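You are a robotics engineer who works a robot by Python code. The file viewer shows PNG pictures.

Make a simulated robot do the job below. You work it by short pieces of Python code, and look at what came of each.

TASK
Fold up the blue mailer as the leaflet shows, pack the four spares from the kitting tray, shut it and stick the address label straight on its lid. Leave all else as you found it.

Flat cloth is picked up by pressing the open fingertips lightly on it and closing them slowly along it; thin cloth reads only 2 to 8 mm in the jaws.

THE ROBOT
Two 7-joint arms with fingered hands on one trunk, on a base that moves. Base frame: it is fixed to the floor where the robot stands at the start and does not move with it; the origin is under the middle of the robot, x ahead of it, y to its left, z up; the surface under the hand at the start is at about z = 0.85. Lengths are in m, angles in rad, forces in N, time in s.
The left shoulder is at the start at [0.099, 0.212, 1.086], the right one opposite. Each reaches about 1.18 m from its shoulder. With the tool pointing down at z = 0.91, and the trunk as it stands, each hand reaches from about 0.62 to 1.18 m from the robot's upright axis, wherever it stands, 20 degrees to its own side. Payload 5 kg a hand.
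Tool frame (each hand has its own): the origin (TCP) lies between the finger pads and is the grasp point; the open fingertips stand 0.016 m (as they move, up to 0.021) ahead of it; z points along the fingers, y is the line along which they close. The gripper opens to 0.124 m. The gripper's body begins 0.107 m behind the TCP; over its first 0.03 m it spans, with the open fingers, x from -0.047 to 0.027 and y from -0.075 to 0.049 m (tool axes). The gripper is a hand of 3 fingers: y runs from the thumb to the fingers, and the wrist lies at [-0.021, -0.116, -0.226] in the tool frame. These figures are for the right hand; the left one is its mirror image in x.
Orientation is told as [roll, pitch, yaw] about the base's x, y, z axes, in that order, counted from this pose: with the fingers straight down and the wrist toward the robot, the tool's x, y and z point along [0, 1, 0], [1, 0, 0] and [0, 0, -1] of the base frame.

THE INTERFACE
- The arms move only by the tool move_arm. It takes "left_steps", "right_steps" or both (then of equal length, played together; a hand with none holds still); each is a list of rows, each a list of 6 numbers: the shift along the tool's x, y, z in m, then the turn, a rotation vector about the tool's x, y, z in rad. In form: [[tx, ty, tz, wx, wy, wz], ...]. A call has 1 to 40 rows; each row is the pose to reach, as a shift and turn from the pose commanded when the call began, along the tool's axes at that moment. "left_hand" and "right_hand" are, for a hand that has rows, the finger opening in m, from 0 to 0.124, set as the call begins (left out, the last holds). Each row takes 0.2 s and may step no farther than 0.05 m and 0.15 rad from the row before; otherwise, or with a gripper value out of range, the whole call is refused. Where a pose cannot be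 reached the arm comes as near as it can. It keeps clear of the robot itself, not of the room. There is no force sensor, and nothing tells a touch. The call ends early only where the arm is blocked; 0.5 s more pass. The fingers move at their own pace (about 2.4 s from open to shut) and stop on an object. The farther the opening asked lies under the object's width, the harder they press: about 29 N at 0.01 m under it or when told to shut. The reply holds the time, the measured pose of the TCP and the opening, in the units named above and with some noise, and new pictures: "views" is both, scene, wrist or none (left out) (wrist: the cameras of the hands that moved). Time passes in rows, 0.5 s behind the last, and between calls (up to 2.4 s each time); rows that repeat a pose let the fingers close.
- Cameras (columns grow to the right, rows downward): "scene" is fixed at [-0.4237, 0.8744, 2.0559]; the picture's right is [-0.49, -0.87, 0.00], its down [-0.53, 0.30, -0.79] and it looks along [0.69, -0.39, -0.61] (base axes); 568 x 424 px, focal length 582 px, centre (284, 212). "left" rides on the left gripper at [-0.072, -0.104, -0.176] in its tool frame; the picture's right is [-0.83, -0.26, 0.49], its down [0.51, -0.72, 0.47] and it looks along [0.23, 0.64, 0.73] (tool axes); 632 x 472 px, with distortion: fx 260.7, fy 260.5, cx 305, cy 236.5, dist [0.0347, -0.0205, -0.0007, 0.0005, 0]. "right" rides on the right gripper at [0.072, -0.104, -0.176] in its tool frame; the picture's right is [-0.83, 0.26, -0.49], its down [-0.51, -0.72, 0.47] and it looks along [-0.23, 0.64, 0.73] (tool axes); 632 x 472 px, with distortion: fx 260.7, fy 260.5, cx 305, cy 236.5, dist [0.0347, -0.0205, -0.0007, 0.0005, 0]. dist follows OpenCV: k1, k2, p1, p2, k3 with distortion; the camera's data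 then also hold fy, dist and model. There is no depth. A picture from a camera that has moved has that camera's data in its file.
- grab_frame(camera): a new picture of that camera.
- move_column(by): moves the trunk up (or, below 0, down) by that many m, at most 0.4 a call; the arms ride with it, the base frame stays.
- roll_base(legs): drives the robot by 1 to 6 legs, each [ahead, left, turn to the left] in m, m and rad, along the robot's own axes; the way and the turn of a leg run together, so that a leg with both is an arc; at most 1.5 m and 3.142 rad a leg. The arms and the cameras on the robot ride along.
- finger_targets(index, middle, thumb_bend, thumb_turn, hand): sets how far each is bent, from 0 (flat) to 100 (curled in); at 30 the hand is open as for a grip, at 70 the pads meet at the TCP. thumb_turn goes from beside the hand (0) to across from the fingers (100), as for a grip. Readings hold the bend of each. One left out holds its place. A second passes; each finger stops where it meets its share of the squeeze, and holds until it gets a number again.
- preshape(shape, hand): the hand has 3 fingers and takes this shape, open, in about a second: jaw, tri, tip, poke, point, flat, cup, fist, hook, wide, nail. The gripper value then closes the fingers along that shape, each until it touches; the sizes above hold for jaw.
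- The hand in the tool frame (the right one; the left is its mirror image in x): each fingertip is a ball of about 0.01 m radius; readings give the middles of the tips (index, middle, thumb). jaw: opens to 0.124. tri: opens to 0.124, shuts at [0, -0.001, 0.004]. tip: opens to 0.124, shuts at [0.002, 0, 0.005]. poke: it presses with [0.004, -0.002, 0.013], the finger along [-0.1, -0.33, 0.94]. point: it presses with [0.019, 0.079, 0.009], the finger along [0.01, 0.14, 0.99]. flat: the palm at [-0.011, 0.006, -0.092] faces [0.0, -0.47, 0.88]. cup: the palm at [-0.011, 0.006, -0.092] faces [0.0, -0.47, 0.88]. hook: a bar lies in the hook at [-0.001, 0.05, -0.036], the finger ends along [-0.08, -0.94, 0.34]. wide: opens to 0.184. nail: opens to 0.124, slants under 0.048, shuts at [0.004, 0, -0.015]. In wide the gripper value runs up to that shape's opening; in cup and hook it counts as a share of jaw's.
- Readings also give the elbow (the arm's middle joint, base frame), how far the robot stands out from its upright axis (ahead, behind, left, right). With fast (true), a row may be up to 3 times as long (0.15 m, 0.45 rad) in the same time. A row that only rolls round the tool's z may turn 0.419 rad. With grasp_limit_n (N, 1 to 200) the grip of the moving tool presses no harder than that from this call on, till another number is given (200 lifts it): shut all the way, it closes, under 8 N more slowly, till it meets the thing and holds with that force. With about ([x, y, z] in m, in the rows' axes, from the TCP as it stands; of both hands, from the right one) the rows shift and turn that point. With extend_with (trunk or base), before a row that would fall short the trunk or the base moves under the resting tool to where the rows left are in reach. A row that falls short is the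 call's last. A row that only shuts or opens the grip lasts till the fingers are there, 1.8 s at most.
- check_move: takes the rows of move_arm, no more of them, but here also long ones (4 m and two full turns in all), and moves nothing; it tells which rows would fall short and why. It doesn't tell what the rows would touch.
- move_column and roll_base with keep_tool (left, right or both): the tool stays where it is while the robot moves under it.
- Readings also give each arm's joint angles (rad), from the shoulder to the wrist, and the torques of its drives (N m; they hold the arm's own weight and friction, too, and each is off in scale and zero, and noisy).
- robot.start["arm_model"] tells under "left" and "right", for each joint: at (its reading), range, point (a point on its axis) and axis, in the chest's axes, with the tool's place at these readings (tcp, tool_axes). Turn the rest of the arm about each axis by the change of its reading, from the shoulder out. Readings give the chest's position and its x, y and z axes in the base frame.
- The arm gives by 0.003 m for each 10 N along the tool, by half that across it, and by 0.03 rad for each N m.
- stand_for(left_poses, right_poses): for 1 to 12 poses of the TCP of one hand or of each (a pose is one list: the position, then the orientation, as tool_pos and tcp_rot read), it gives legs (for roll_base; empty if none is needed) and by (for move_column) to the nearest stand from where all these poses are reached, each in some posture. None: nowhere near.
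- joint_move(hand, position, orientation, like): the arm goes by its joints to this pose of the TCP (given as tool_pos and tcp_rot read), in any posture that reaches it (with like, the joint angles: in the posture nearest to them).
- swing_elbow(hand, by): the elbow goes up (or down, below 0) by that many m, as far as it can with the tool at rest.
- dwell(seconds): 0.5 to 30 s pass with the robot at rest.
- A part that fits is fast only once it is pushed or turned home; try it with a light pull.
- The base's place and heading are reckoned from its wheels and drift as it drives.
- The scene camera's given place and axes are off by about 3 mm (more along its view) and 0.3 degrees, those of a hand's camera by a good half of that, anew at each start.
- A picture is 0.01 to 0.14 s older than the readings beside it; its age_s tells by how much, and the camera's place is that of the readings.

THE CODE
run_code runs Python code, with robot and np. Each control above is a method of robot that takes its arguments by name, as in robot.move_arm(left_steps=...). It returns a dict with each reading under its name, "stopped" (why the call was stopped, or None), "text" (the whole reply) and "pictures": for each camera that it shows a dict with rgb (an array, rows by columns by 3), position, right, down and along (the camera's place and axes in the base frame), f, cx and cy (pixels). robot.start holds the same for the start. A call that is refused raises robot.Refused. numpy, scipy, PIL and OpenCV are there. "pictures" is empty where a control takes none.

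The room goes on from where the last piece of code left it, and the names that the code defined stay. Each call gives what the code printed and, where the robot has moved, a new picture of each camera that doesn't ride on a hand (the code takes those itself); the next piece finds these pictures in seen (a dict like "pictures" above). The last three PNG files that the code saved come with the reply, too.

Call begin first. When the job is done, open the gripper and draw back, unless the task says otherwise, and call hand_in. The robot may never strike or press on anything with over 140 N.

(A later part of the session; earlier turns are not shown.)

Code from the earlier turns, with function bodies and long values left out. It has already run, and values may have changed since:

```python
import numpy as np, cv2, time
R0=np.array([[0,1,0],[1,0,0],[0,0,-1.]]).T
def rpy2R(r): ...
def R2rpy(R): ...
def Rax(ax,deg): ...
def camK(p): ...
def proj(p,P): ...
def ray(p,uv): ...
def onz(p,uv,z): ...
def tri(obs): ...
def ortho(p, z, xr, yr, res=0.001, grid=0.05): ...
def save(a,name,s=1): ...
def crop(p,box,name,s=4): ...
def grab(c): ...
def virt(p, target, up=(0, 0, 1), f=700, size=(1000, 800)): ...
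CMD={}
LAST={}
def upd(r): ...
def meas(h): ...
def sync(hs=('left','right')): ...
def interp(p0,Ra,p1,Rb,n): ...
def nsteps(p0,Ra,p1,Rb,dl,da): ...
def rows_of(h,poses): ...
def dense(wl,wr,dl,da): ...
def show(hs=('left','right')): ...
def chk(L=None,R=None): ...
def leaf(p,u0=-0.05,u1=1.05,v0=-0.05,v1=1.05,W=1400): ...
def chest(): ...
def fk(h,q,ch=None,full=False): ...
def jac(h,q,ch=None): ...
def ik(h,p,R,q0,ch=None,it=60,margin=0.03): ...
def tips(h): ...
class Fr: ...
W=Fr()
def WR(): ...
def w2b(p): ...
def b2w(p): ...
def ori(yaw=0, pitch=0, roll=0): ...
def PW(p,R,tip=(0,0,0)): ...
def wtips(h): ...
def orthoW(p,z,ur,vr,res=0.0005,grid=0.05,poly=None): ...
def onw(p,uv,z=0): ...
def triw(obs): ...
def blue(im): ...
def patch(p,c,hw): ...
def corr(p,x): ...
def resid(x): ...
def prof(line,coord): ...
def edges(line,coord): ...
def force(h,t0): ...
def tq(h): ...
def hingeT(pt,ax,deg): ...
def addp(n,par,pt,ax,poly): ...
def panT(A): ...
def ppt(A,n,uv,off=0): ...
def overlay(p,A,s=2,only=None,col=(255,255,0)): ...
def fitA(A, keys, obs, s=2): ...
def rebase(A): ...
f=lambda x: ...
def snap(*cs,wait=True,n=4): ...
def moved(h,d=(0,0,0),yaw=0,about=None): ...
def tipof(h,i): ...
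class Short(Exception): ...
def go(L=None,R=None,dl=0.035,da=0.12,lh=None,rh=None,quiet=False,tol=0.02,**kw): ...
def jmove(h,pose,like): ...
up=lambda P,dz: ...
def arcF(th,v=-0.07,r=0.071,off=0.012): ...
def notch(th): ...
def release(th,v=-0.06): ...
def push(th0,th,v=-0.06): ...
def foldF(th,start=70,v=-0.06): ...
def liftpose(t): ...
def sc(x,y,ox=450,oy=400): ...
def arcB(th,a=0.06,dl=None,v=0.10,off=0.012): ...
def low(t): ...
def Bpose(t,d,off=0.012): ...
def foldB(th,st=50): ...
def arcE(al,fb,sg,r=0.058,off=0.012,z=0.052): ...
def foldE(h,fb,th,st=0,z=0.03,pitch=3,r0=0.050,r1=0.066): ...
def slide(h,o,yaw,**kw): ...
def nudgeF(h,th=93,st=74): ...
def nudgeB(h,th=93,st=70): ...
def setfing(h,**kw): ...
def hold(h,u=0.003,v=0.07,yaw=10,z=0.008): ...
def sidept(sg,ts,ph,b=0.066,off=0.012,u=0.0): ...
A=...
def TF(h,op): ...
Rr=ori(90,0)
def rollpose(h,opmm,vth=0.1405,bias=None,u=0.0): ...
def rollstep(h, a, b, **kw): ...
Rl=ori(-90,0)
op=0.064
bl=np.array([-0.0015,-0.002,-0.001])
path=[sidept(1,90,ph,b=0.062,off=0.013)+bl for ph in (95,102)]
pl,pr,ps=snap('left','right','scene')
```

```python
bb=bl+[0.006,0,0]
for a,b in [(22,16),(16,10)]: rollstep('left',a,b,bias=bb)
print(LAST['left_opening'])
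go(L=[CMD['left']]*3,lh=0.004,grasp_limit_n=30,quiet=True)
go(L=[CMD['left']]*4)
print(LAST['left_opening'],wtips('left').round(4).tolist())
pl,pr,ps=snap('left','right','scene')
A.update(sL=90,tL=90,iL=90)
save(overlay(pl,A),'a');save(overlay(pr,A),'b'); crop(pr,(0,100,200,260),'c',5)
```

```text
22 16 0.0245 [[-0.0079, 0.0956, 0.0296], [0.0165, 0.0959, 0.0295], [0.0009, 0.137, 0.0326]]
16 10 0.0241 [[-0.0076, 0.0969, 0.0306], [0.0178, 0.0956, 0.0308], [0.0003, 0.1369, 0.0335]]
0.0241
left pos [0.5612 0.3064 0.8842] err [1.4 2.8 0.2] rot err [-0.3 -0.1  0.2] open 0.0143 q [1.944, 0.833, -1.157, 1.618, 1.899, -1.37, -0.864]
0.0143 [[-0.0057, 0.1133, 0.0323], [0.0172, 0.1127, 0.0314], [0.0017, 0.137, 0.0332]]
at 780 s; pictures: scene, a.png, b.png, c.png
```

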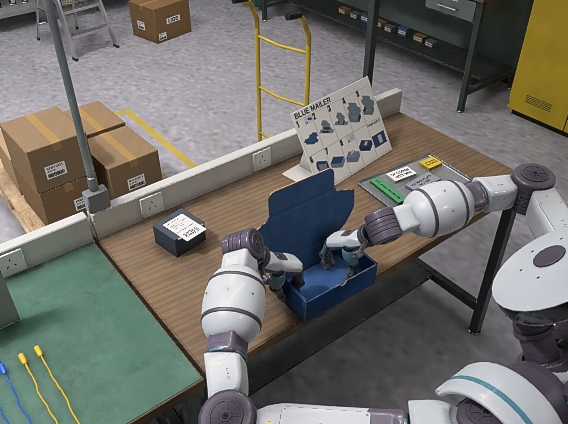

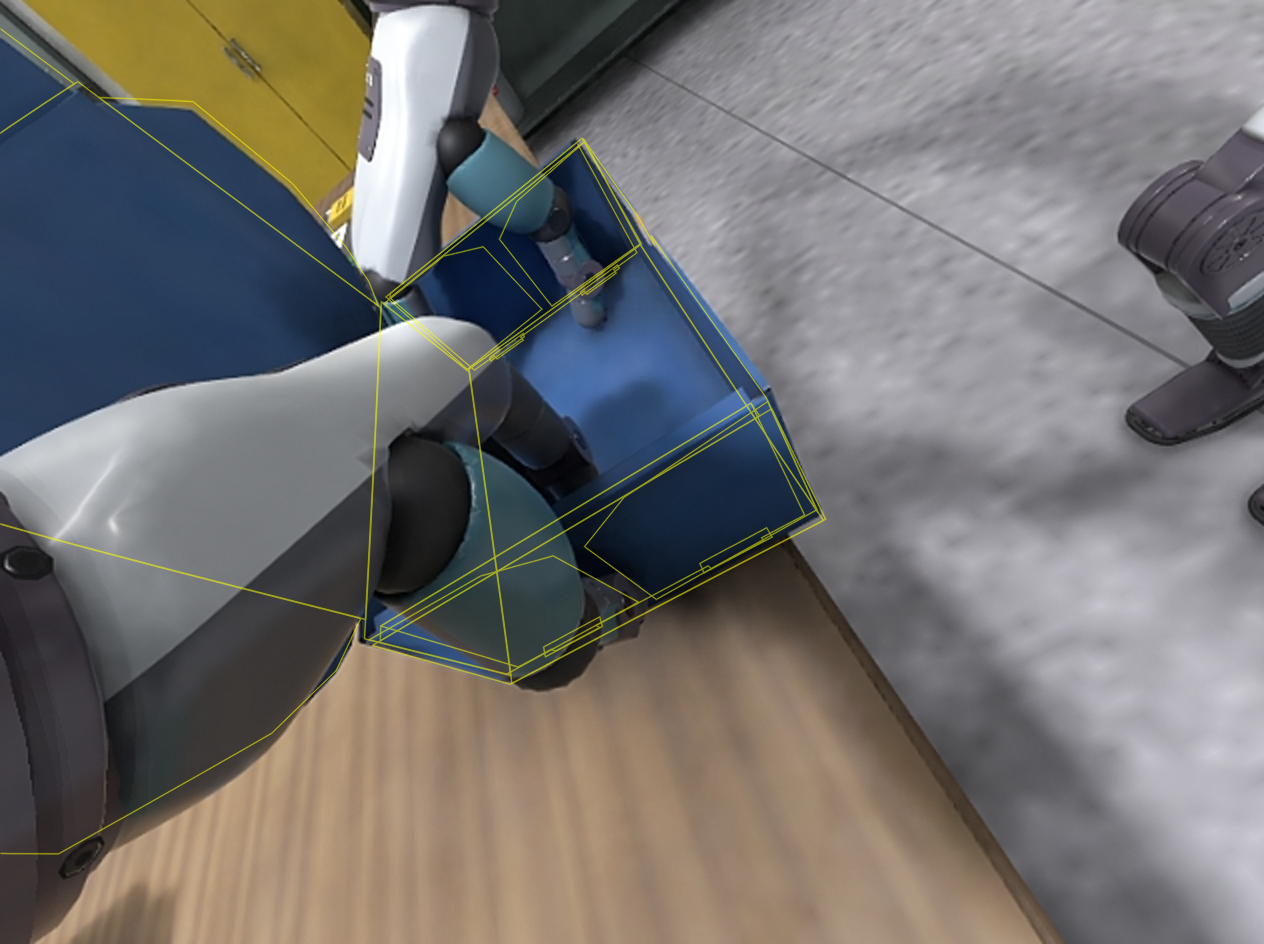

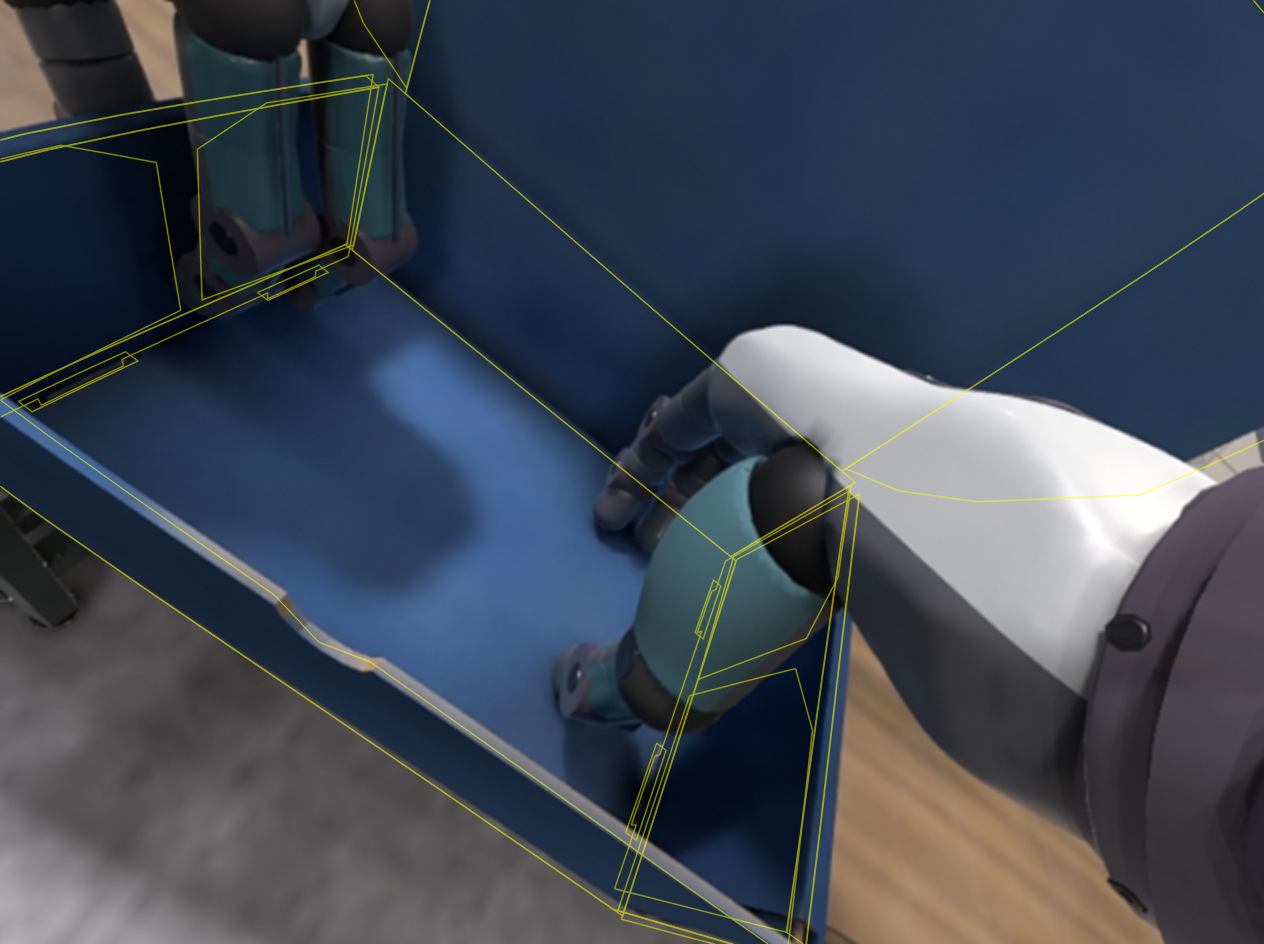

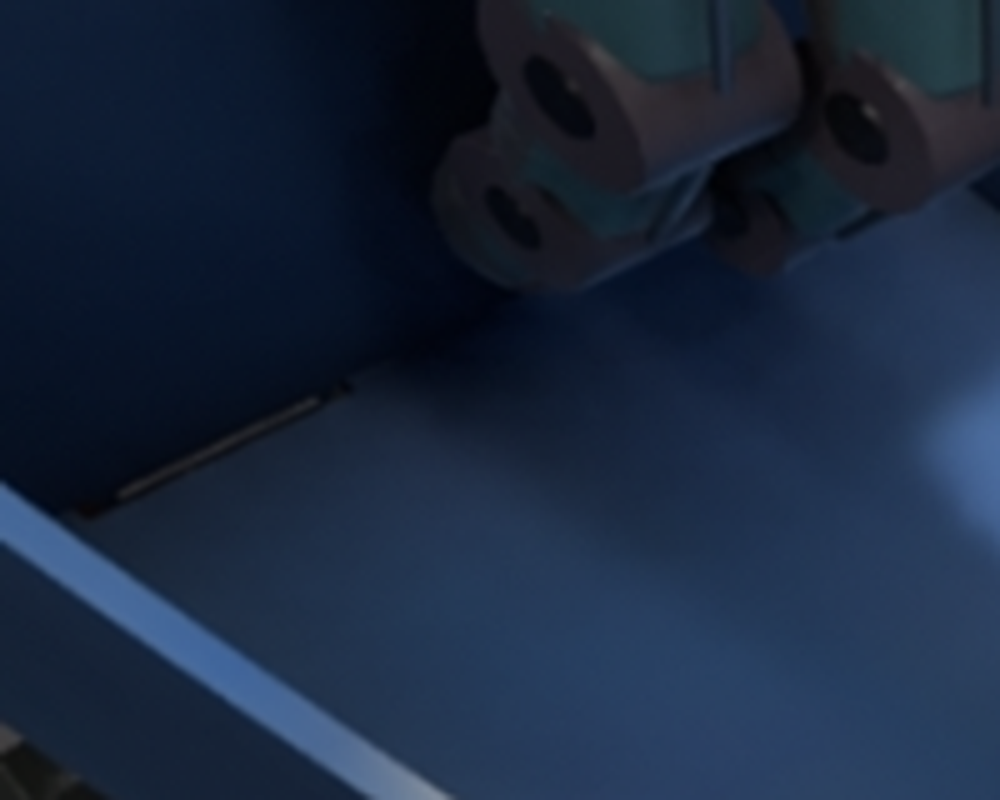

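```python
p0=CMD['left']
go(L=[moved('left',(0,0,-0.003))]*3,quiet=True)
go(L=[p0]*2,quiet=True)
go(L=[p0]*5,lh=0.05)
go(L=[PW((0,0.125,0.15),Rl)],dl=0.02)
pl,pr,ps=snap('left','right','scene')
save(pr['rgb'],'b',2); crop(pr,(0,100,200,260),'c',5)
```

```text
left pos [0.5598 0.3068 0.8832] err [-0.   3.2 -0.8] rot err [-0.3 -0.2  0.1] open 0.0492 q [1.943, 0.834, -1.155, 1.62, 1.899, -1.37, -0.866]
left pos [0.5603 0.3071 0.9998] err [ 1.1  2.6 -0.2] rot err [-0.3 -0.2  0.1] open 0.0492 q [2.079, 0.798, -1.096, 1.574, 1.96, -1.506, -0.784]
at 788 s; pictures: scene, b.png, c.png
```

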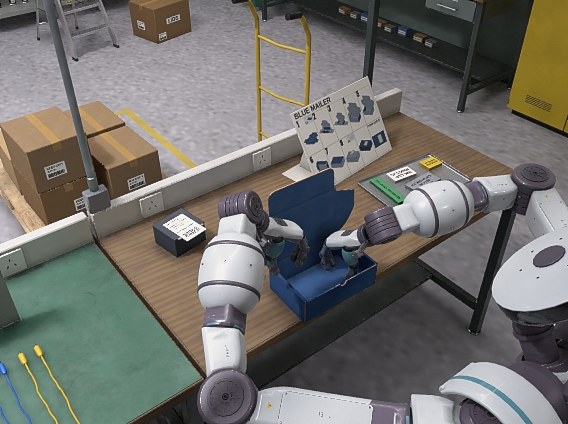

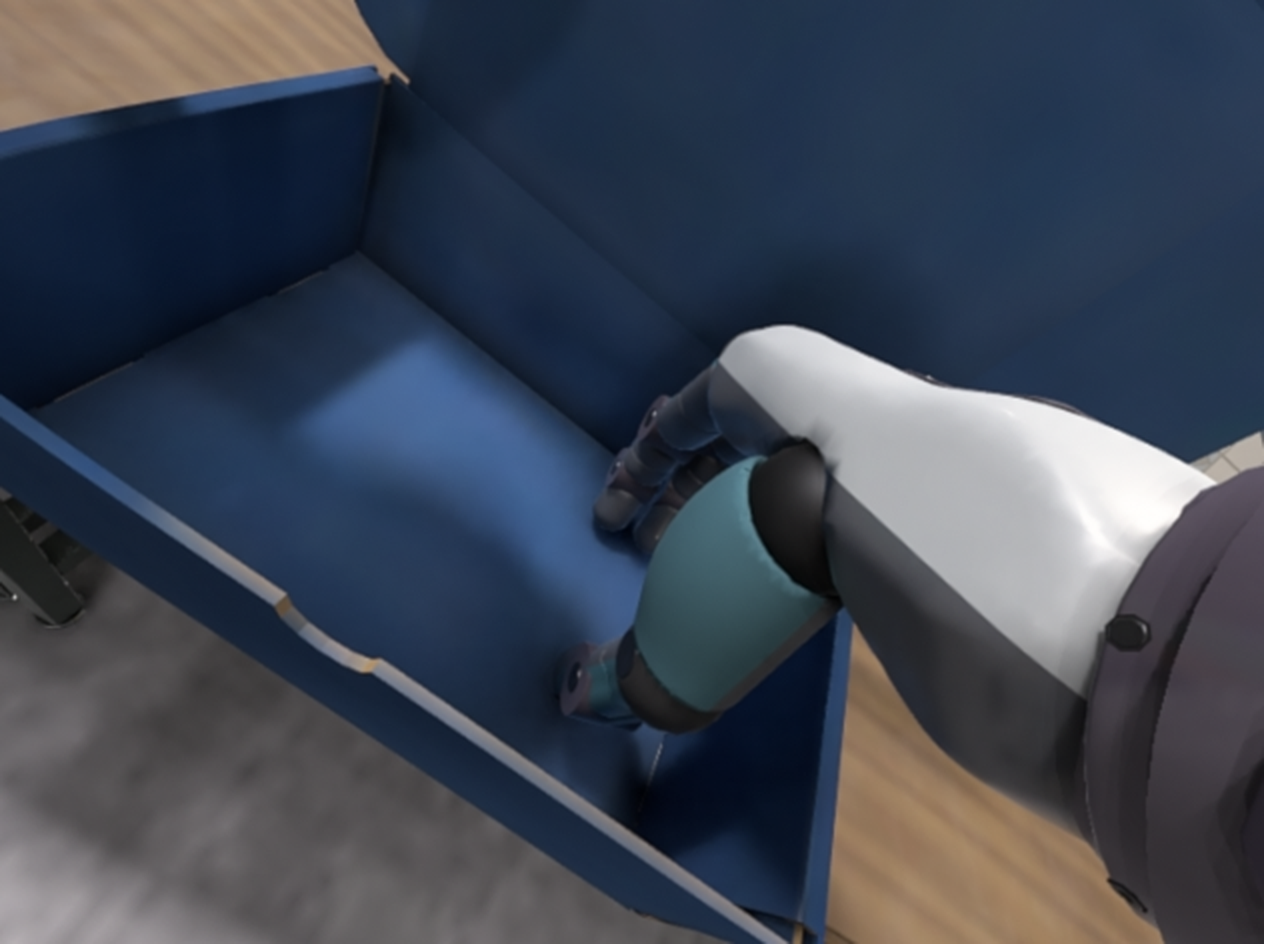

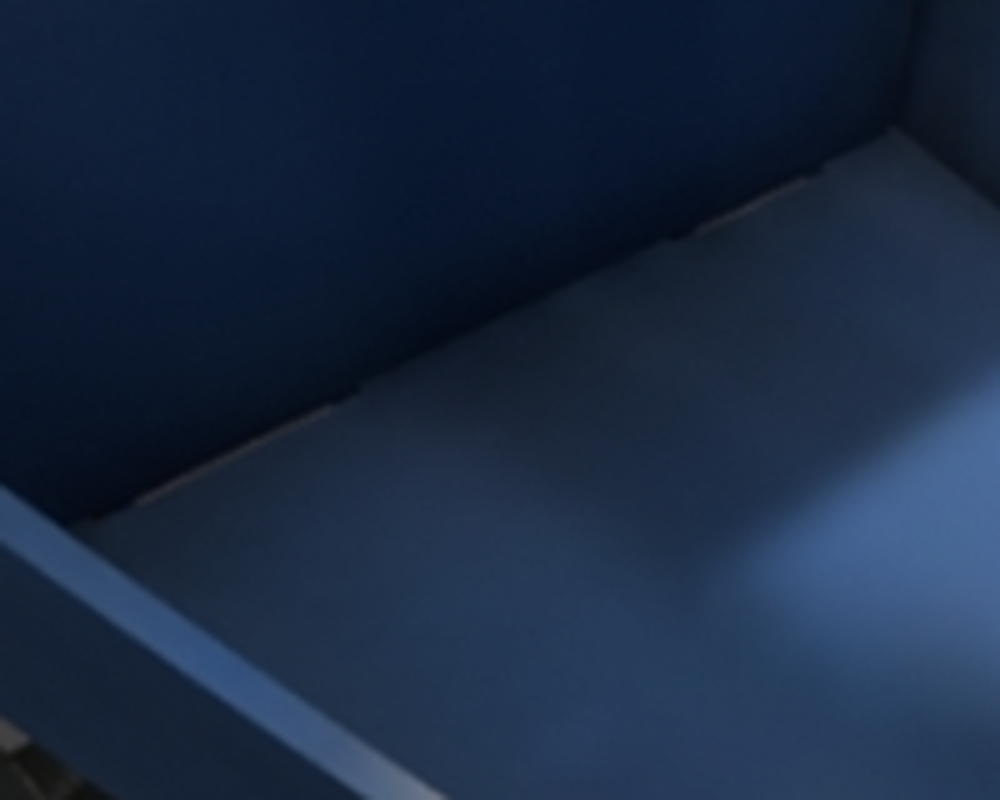

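```python
go(R=[moved('right',(0,0,0.02)),PW((0,-0.07,0.15),CMD['right'][1])],dl=0.02,quiet=True)
go(R=[PW((-0.005,-0.10,0.16),ori(50,0)),PW((-0.006,-0.127,0.15),Rr)],quiet=True)
go(L=PW((-0.003,0.122,0.055),Rl),R=PW((-0.006,-0.127,0.055),Rr),dl=0.02,lh=0.04,rh=0.04)
go(L=[CMD['left']]*5,R=[CMD['right']]*5,lh=0.0,rh=0.0,grasp_limit_n=12)
print(wtips('left'),wtips('right'))
def both_to(o,yaw,dz=0):
    out=[]
    for h in('left','right'):
        p,R=CMD[h]; Rz=Rax('z',yaw-W.yaw); out.append((Rz@(p-W.o)+np.array([o[0],o[1],W.o[2]+dz]),Rz@R))
    return out
L_,R_=both_to((0.68,0.15),6.3,0.001)
chk(L=L_,R=R_)
```

```text
left pos [0.5574 0.3052 0.9067] err [0.9 3.9 1.7] rot err [-0.2 -0.1  0.1] open 0.0401 q [1.963, 0.834, -1.15, 1.627, 1.911, -1.388, -0.845]
right pos [0.5776 0.0556 0.9041] err [ 1.1  2.5 -0.9] rot err [-0.4 -0.1 -0.1] open 0.0391 q [2.112, 0.782, -1.375, 1.702, 1.913, -1.196, -0.672]
left pos [0.5575 0.3051 0.9065] err [1.  3.8 1.5] rot err [-0.3 -0.1  0.1] open 0.0068 q [1.963, 0.834, -1.148, 1.627, 1.911, -1.388, -0.845]
right pos [0.5778 0.0556 0.9042] err [ 1.3  2.5 -0.8] rot err [-0.4 -0.1 -0.1] open 0.0029 q [2.112, 0.782, -1.374, 1.702, 1.913, -1.196, -0.672]
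[[-0.0097  0.1129  0.0521]
 [ 0.0144  0.1111  0.0535]
 [-0.0017  0.138   0.0529]] [[-0.0131 -0.1151  0.0491]
 [ 0.0105 -0.1138  0.0481]
 [-0.0042 -0.1384  0.0497]]
every row is in reach
left fingertips at the last pose, as now bent (base frame): [[0.658, 0.26, 0.901], [0.682, 0.262, 0.902], [0.663, 0.286, 0.903]]
right fingertips at the last pose, as now bent (base frame): [[0.681, 0.034, 0.9], [0.705, 0.038, 0.899], [0.692, 0.011, 0.901]]
at 798 s; pictures: scene
```

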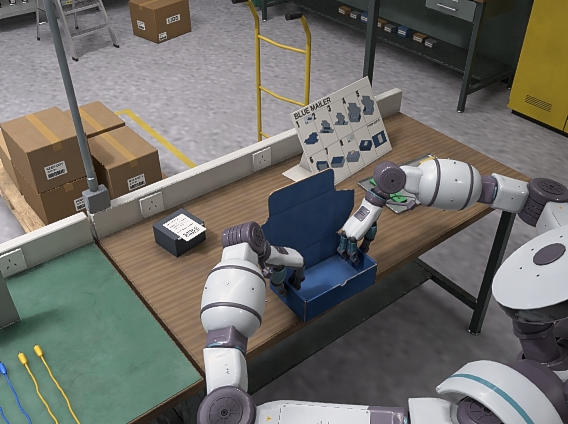

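```python
go(L=L_,R=R_,dl=0.015)
W.o=np.array([0.68,0.15,0.85]); W.yaw=6.3
go(L=[CMD['left']]*4,R=[CMD['right']]*4,lh=0.045,rh=0.045,quiet=True)
go(L=moved('left',(0,0,0.12)),R=moved('right',(0,0,0.12)),dl=0.025,quiet=True)
go(L=PW((-0.12,0.2,0.2),ori(-35,0)),R=PW((-0.12,-0.2,0.2),ori(35,0)))
pl,pr,ps=snap('left','right','scene')
save(overlay(pl,A),'a');save(overlay(pr,A),'b')
```

```text
left pos [0.6655 0.2742 0.9065] err [1.9 3.3 0.5] rot err [-0.1  0.2  0. ] open 0.0063 q [2.025, 0.604, -1.178, 1.271, 1.874, -1.428, -0.946]
right pos [0.6925 0.0259 0.9058] err [ 4.5  2.8 -0.2] rot err [-0.   0.1  0.3] open 0.0038 q [2.114, 0.656, -1.344, 1.306, 1.977, -1.332, -0.948]
left pos [0.5407 0.3383 1.052 ] err [1.9 2.7 2. ] rot err [ 0.  -0.1  0.1] open 0.0447 q [2.211, 0.997, -1.206, 1.902, 1.524, -1.309, 0.298]
right pos [ 0.5847 -0.0606  1.0487] err [ 2.   1.4 -1.3] rot err [ 0.2 -0.   0.1] open 0.0445 q [2.375, 1.03, -1.421, 1.927, 1.559, -1.211, 0.349]
at 807 s; pictures: scene, a.png, b.png
```

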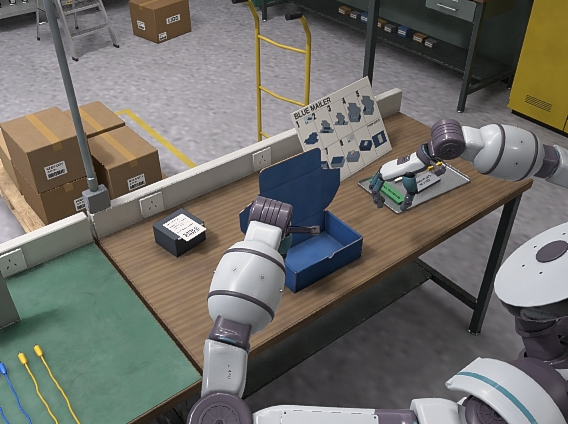

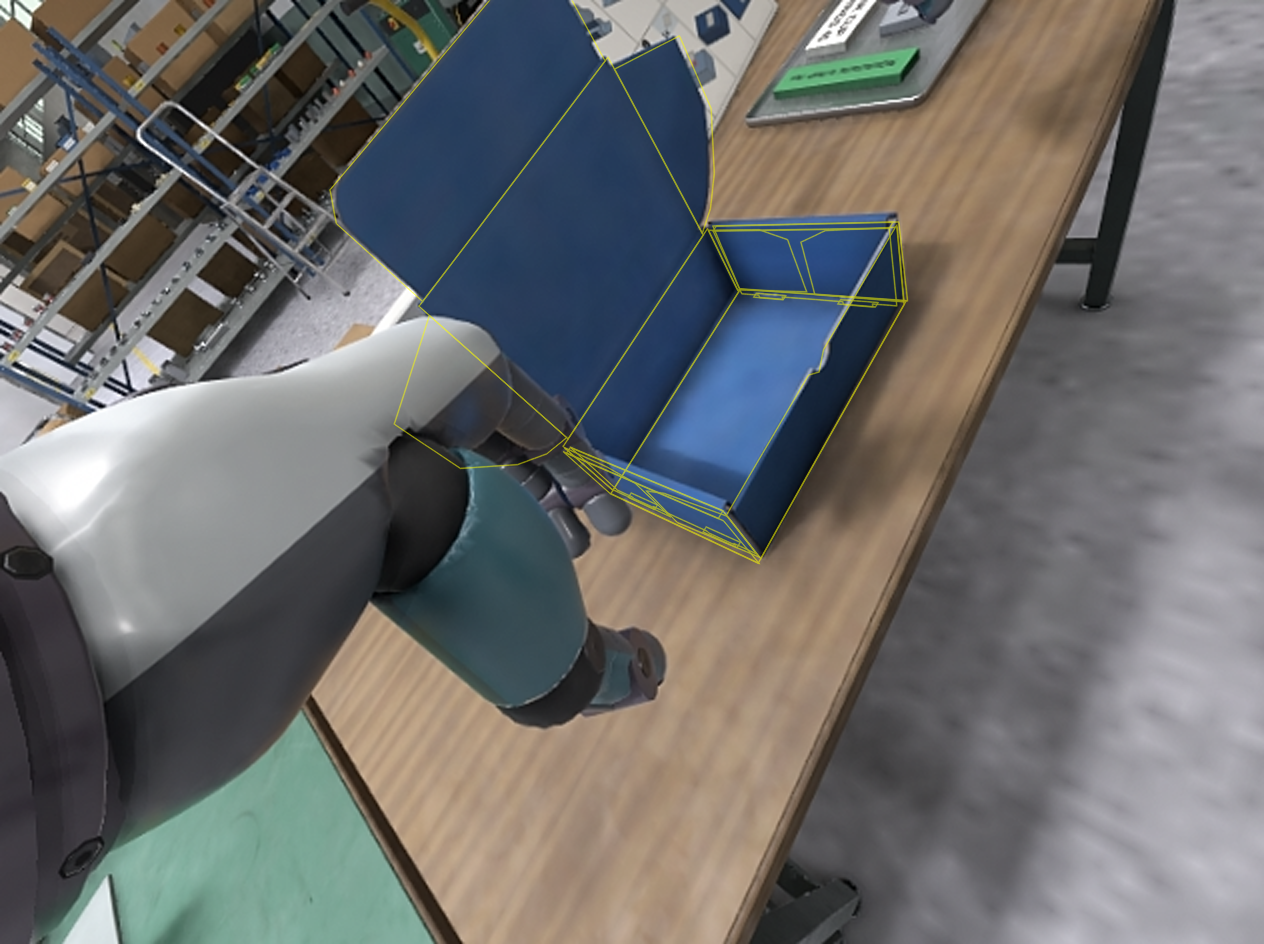

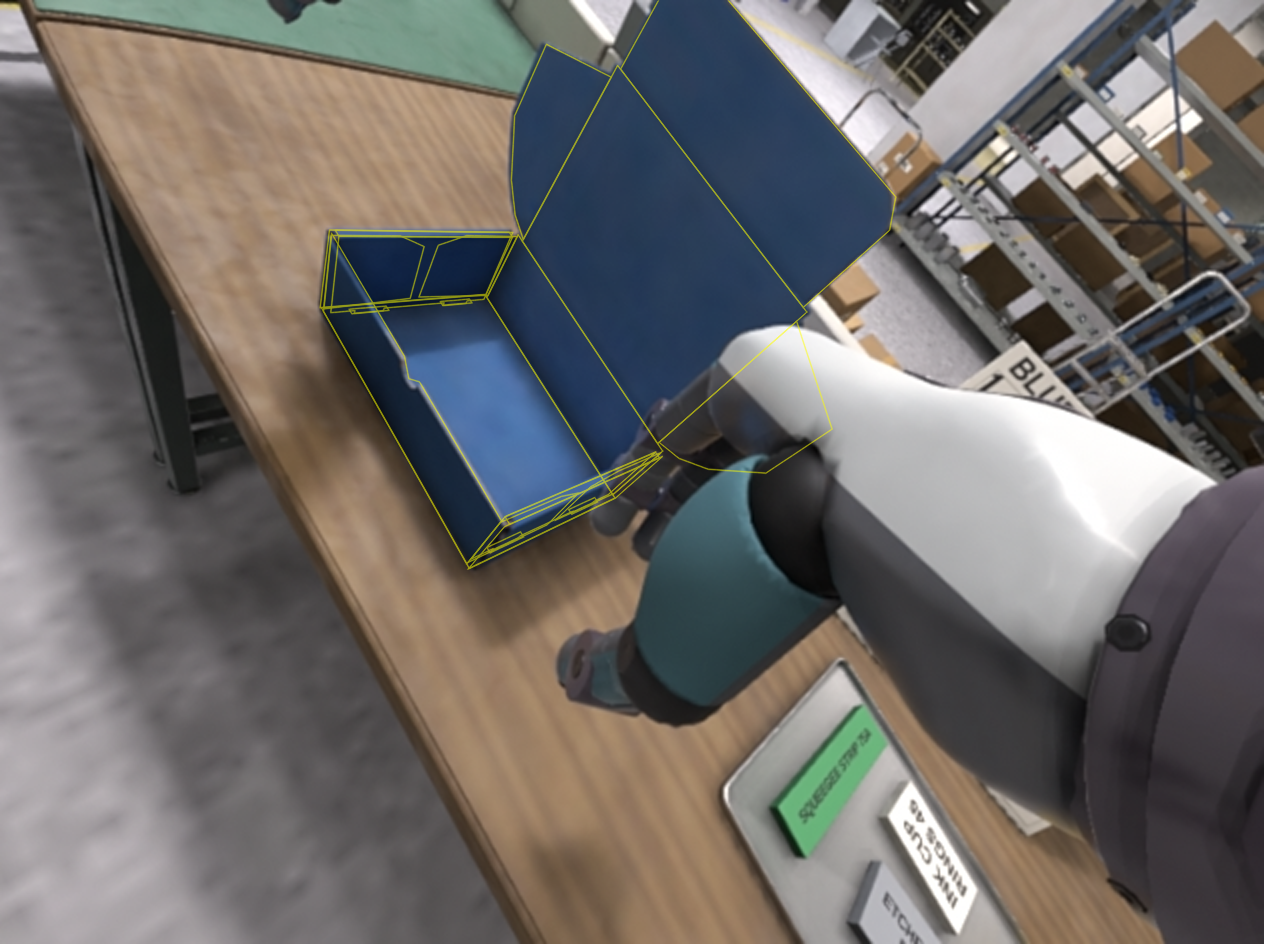

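```python
go(L=PW((-0.14,0.30,0.22),ori(-35,0)),R=PW((-0.12,-0.25,0.22),ori(20,0)),quiet=True)
upd(robot.roll_base(legs=[[0.09,-0.06,0]])); sync(); print(LAST['robot x, y, heading'])
go(L=PW((-0.10,0.24,0.2),ori(-40,0)),quiet=True)
def RB(yaw,pitch=0,roll=0): return Rax('z',yaw)@Rax('x',roll)@Rax('y',-pitch)@R0
go(R=(np.array([0.75,-0.50,1.02]),RB(0,-15)),rh=0.10)
pl,pr,ps=snap('left','right','scene')
T1=pr
save(overlay(pl,A),'a');save(pr['rgb'],'b',2)
```

```text
[-0.0713, -0.0019, 0.123]
right pos [ 0.7501 -0.4993  1.0172] err [ 0.1  0.7 -2.8] rot err [-0.1 -0.2  0.2] open 0.1 q [2.265, 1.255, -1.342, 1.44, 1.44, -1.508, 0.297]
at 816 s; pictures: scene, a.png, b.png
```

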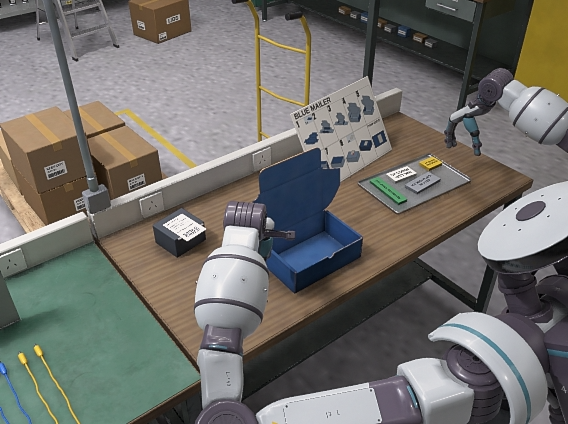

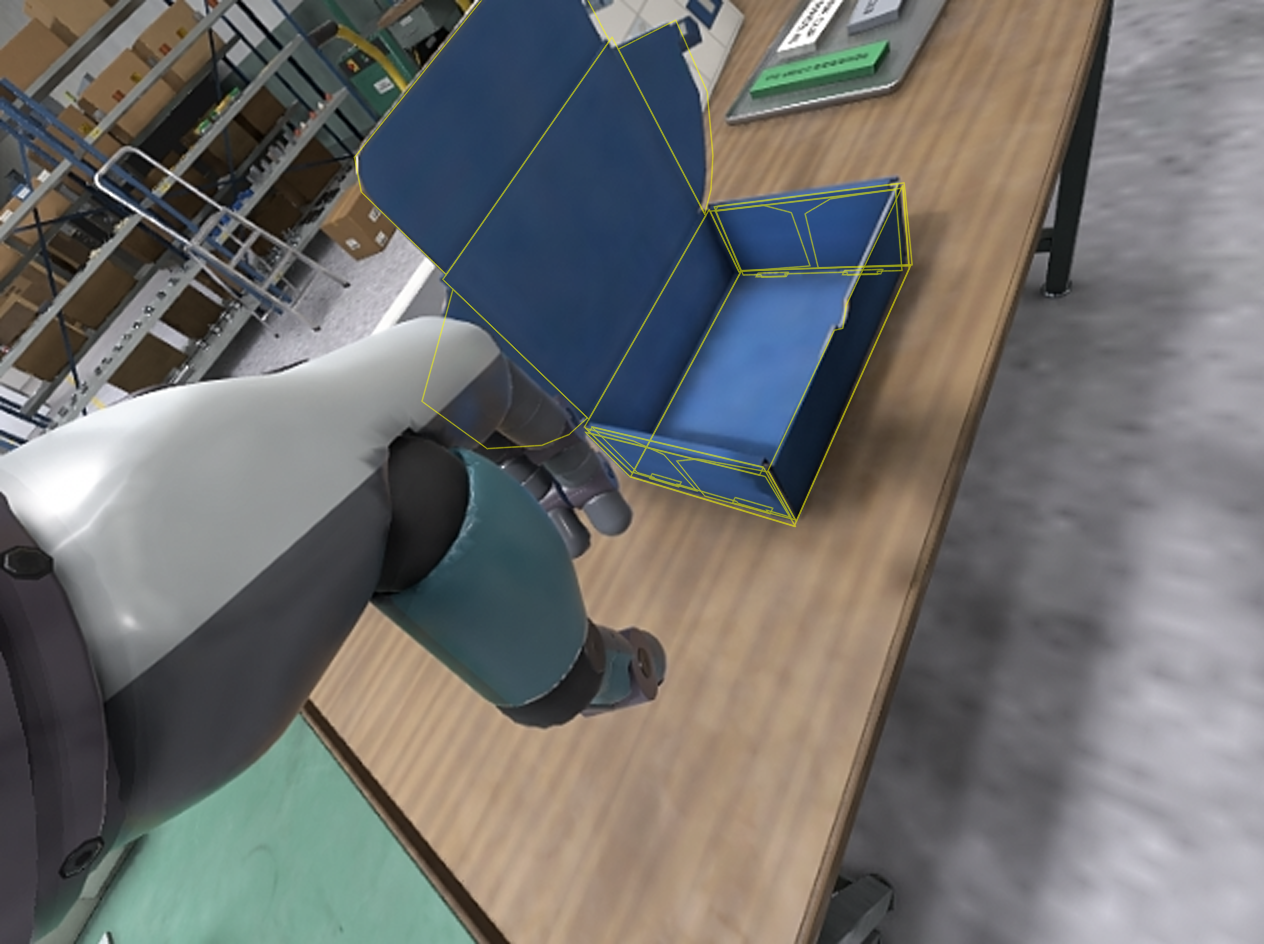

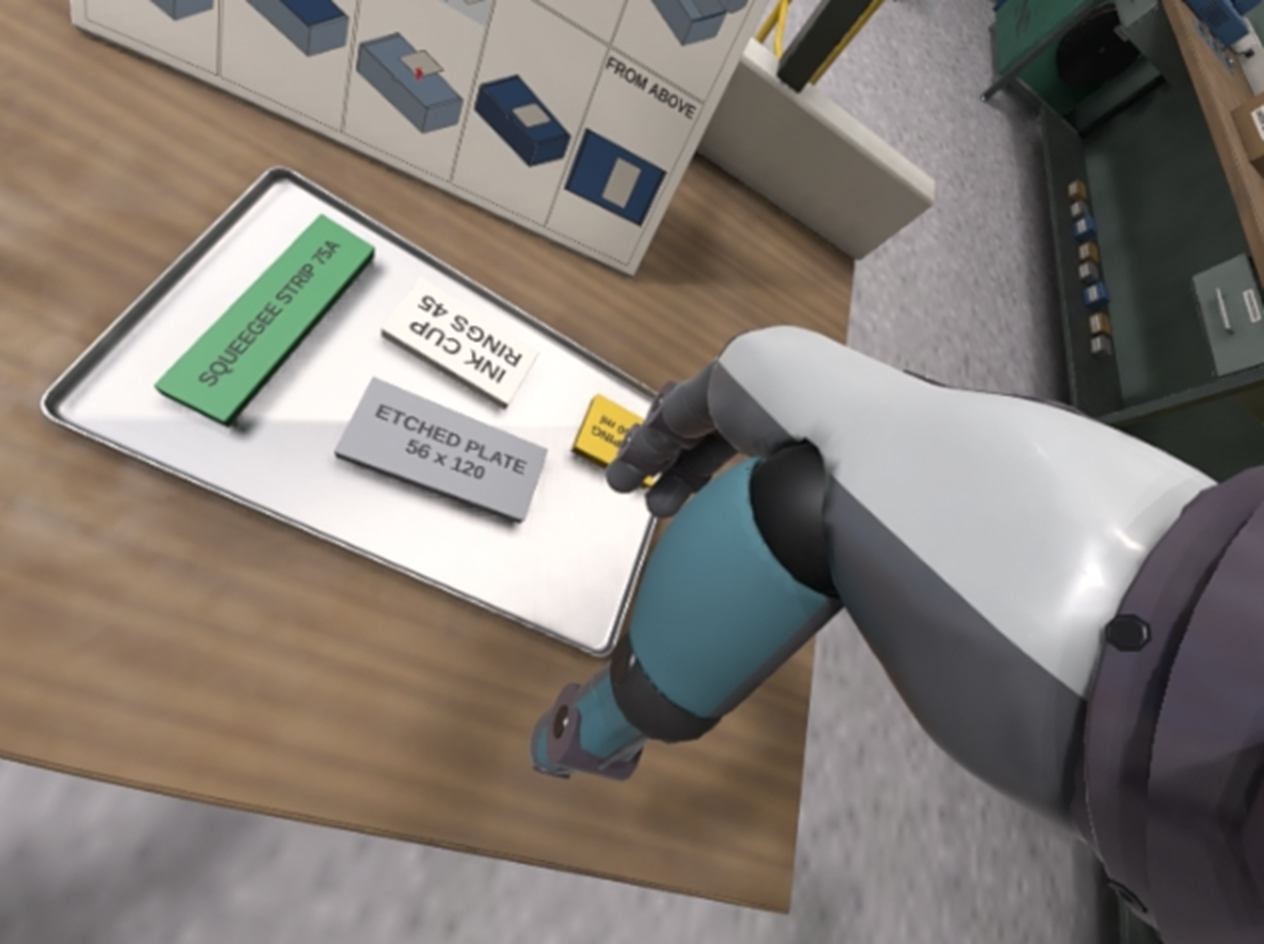

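```python
go(R=(np.array([0.82,-0.60,0.98]),RB(10,-15)))
T2=snap('right')
go(R=(np.array([0.76,-0.33,0.96]),RB(-25,-5)))
T3=snap('right')
save(T2['rgb'],'a',2);save(T3['rgb'],'b',2)
ims=[ortho(p,0.868,(0.70,1.02),(-0.65,-0.18),res=0.0005) for p in (T1,T2)]
save(np.vstack(ims),'c')
```

```text
right pos [ 0.8212 -0.6025  0.9767] err [ 1.2 -2.5 -3.3] rot err [ 0.2 -0.1  0.2] open 0.1 q [2.204, 1.103, -1.295, 0.946, 1.491, -1.44, -0.222]
right pos [ 0.7627 -0.3304  0.9571] err [ 2.7 -0.4 -2.9] rot err [ 0.  -0.2 -0. ] open 0.1 q [2.079, 1.133, -1.26, 1.787, 1.052, -1.573, 1.154]
at 820 s; pictures: scene, a.png, b.png, c.png
```

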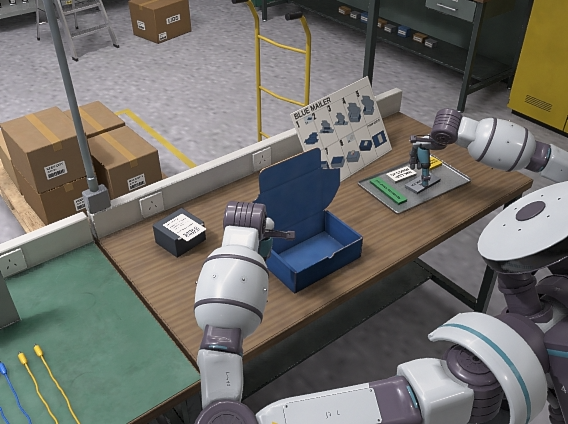

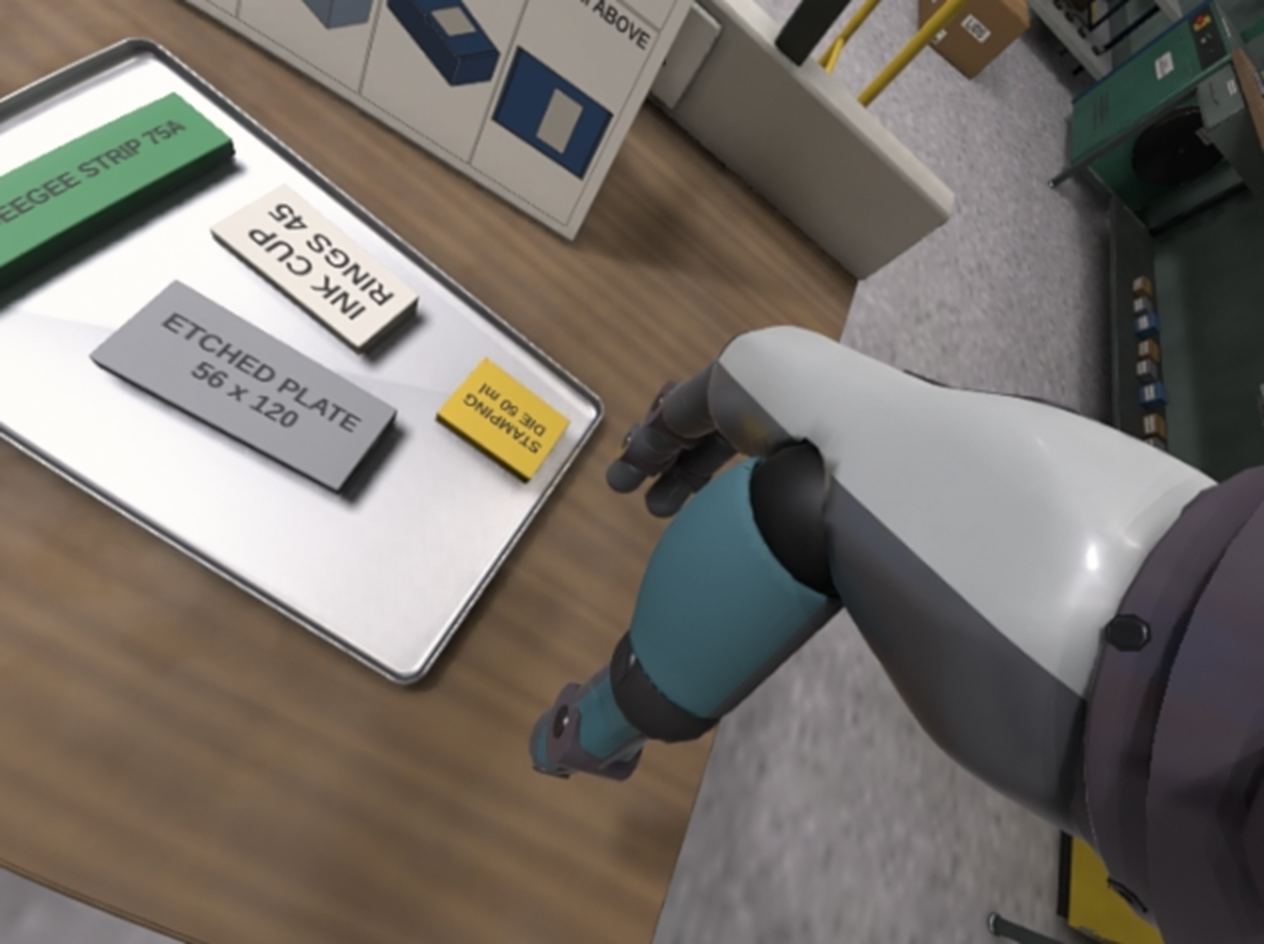

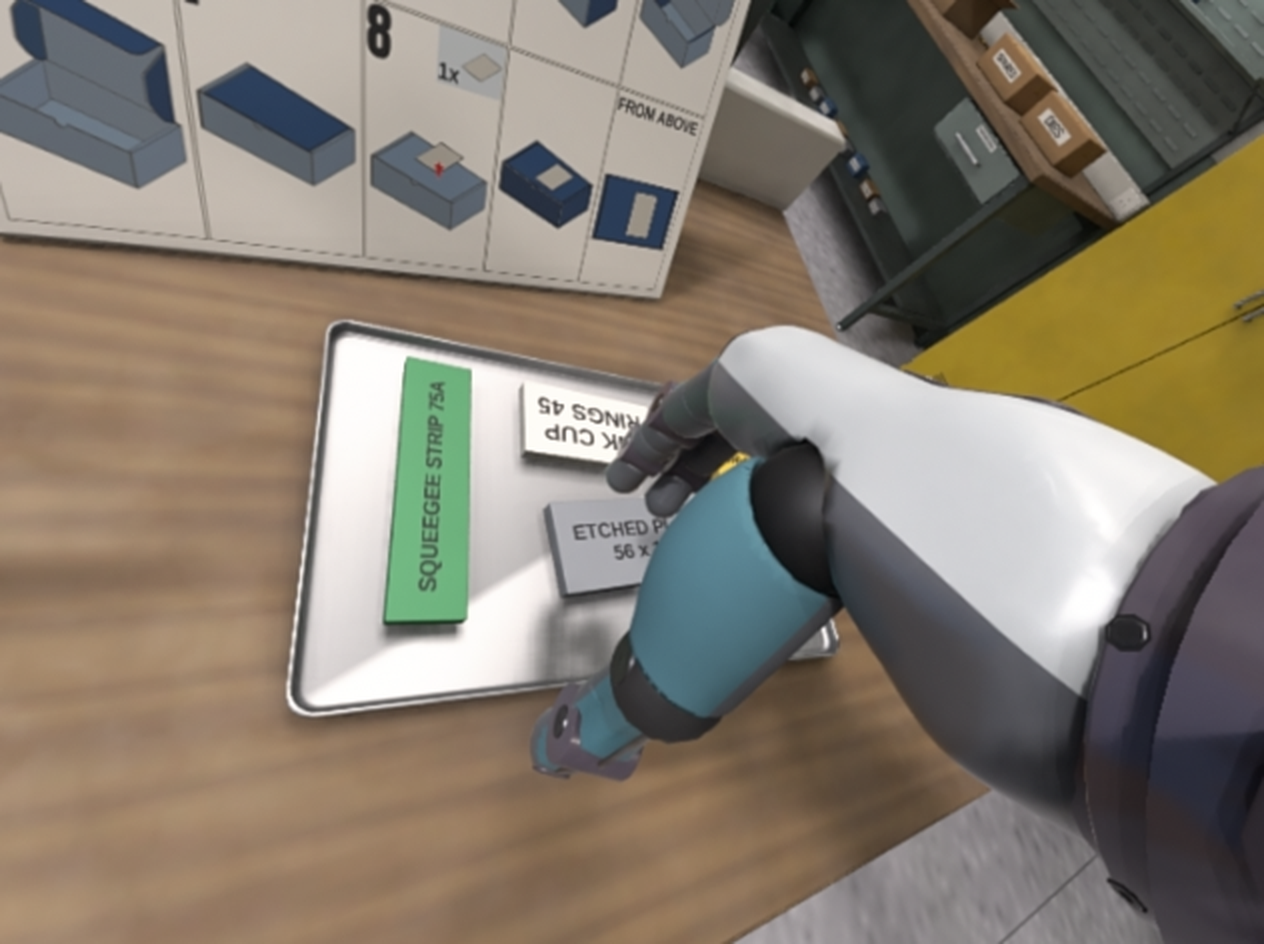

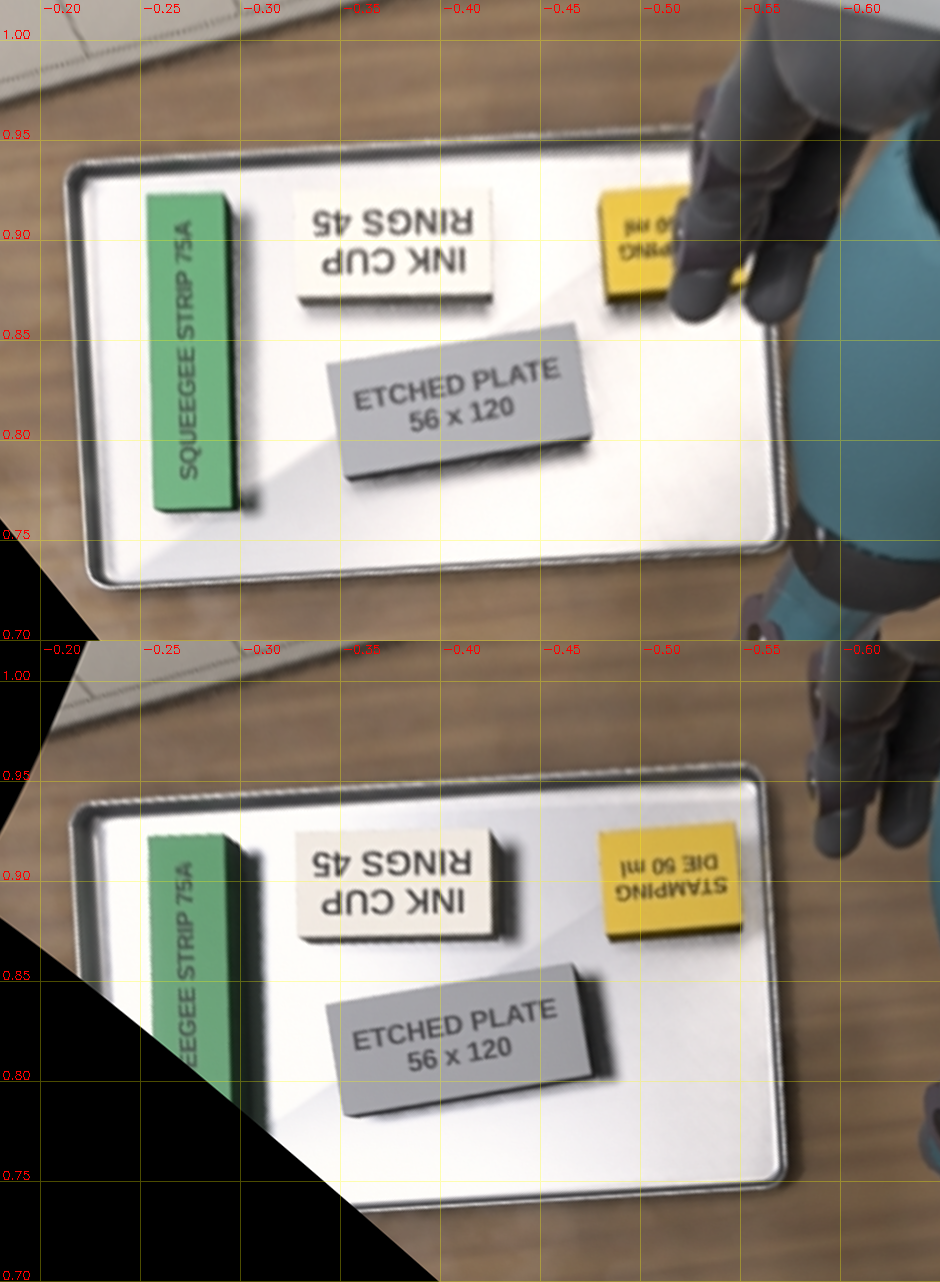

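```python
def px2(x,y): return ((x+.5)/2-.5,(y+.5)/2-.5)
obs={
'g_farL':[(T1,(322,214)),(T2,(174,92)),(T3,(406,358))],
'g_farR':[(T1,(374,248)),(T2,(232,141)),(T3,(471,369))],
'g_nearL':[(T1,(155,385)),(T3,(384,620))],
'g_nearR':[(T1,(227,421)),(T3,(466,621))],
'p_farL':[(T1,(374,378)),(T2,(177,280)),(T3,(550,502))],
'p_nearL':[(T1,(335,453)),(T2,(90,355)),(T3,(565,594))],
'p_farR':[(T1,(547,448)),(T2,(396,410))],
'p_nearR':[(T1,(522,520)),(T2,(338,489))],
'w_nearL':[(T1,(382,329)),(T2,(211,229)),(T3,(525,451))],
'w_nearR':[(T1,(505,402)),(T2,(360,348))],
'w_farR':[(T1,(538,352)),(T2,(417,297))],
'w_farL':[(T2,(283,184)),(T3,(523,383))],
'y_farL':[(T1,(596,394)),(T2,(486,358))],
'y_nearL':[(T1,(572,445)),(T2,(437,415))],
't_farL':[(T1,(278,170)),(T2,(140,41)),(T3,(335,324))],
't_nearL':[(T1,(44,408)),(T3,(293,708))],
't_nearR':[(T1,(606,654)),(T2,(408,682))]}
X={}
for k,o in obs.items():
    X[k],e=tri([(p,px2(*q)) for p,q in o]); print(k,X[k],e)
print(onz(T2,px2(569,420),0.868),onz(T2,px2(530,480),0.868),onz(T2,px2(486,358),0.868),onz(T2,px2(437,415),0.868))
a=virt(T3,(0.85,-0.37,0.86),f=1500,size=(1100,700)); save(a['rgb'],'a')
a=virt(T2,(0.88,-0.45,0.86),f=1300,size=(1100,700)); save(a['rgb'],'b')
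a=virt(pl,(0.85,-0.33,0.86),f=2500,size=(1100,700)); save(a['rgb'],'c')
```

```text
g_farL [ 0.9249 -0.2504  0.8627] [0.0016, 0.0009, 0.0015]
g_farR [ 0.9257 -0.2895  0.8632] [0.0006, 0.0004, 0.0002]
g_nearL [ 0.7673 -0.2536  0.8604] [0.0007, 0.0007]
g_nearR [ 0.7679 -0.2936  0.8598] [0.0014, 0.0014]
p_farL [ 0.8392 -0.3418  0.8638] [0.0013, 0.001, 0.0007]
p_nearL [ 0.7829 -0.3502  0.8624] [0.0017, 0.0019, 0.0011]
p_farR [ 0.8583 -0.4662  0.8701] [0.0003, 0.0003]
p_nearR [ 0.804  -0.4753  0.8648] [0.0007, 0.0007]
w_nearL [ 0.8742 -0.3264  0.8617] [0.001, 0.0009, 0.0012]
w_nearR [ 0.878  -0.4235  0.8592] [0.0003, 0.0003]
w_farR [ 0.9245 -0.4249  0.8695] [0.0003, 0.0003]
w_farL [ 0.9254 -0.3245  0.8627] [0.0008, 0.0008]
y_farL [ 0.9239 -0.48    0.8674] [0.0006, 0.0006]
y_nearL [ 0.875  -0.4828  0.8625] [0.0004, 0.0004]
t_farL [ 0.9386 -0.2102  0.8592] [0.0009, 0.0006, 0.0003]
t_nearL [ 0.7299 -0.2212  0.8558] [0.0003, 0.0003]
t_nearR [ 0.7491 -0.5695  0.8687] [0.0008, 0.0008]
[ 0.9298 -0.5462  0.868 ] [ 0.8785 -0.5516  0.868 ] [ 0.9242 -0.4799  0.868 ] [ 0.8725 -0.4839  0.868 ]
at 820 s; pictures: a.png, b.png, c.png
```

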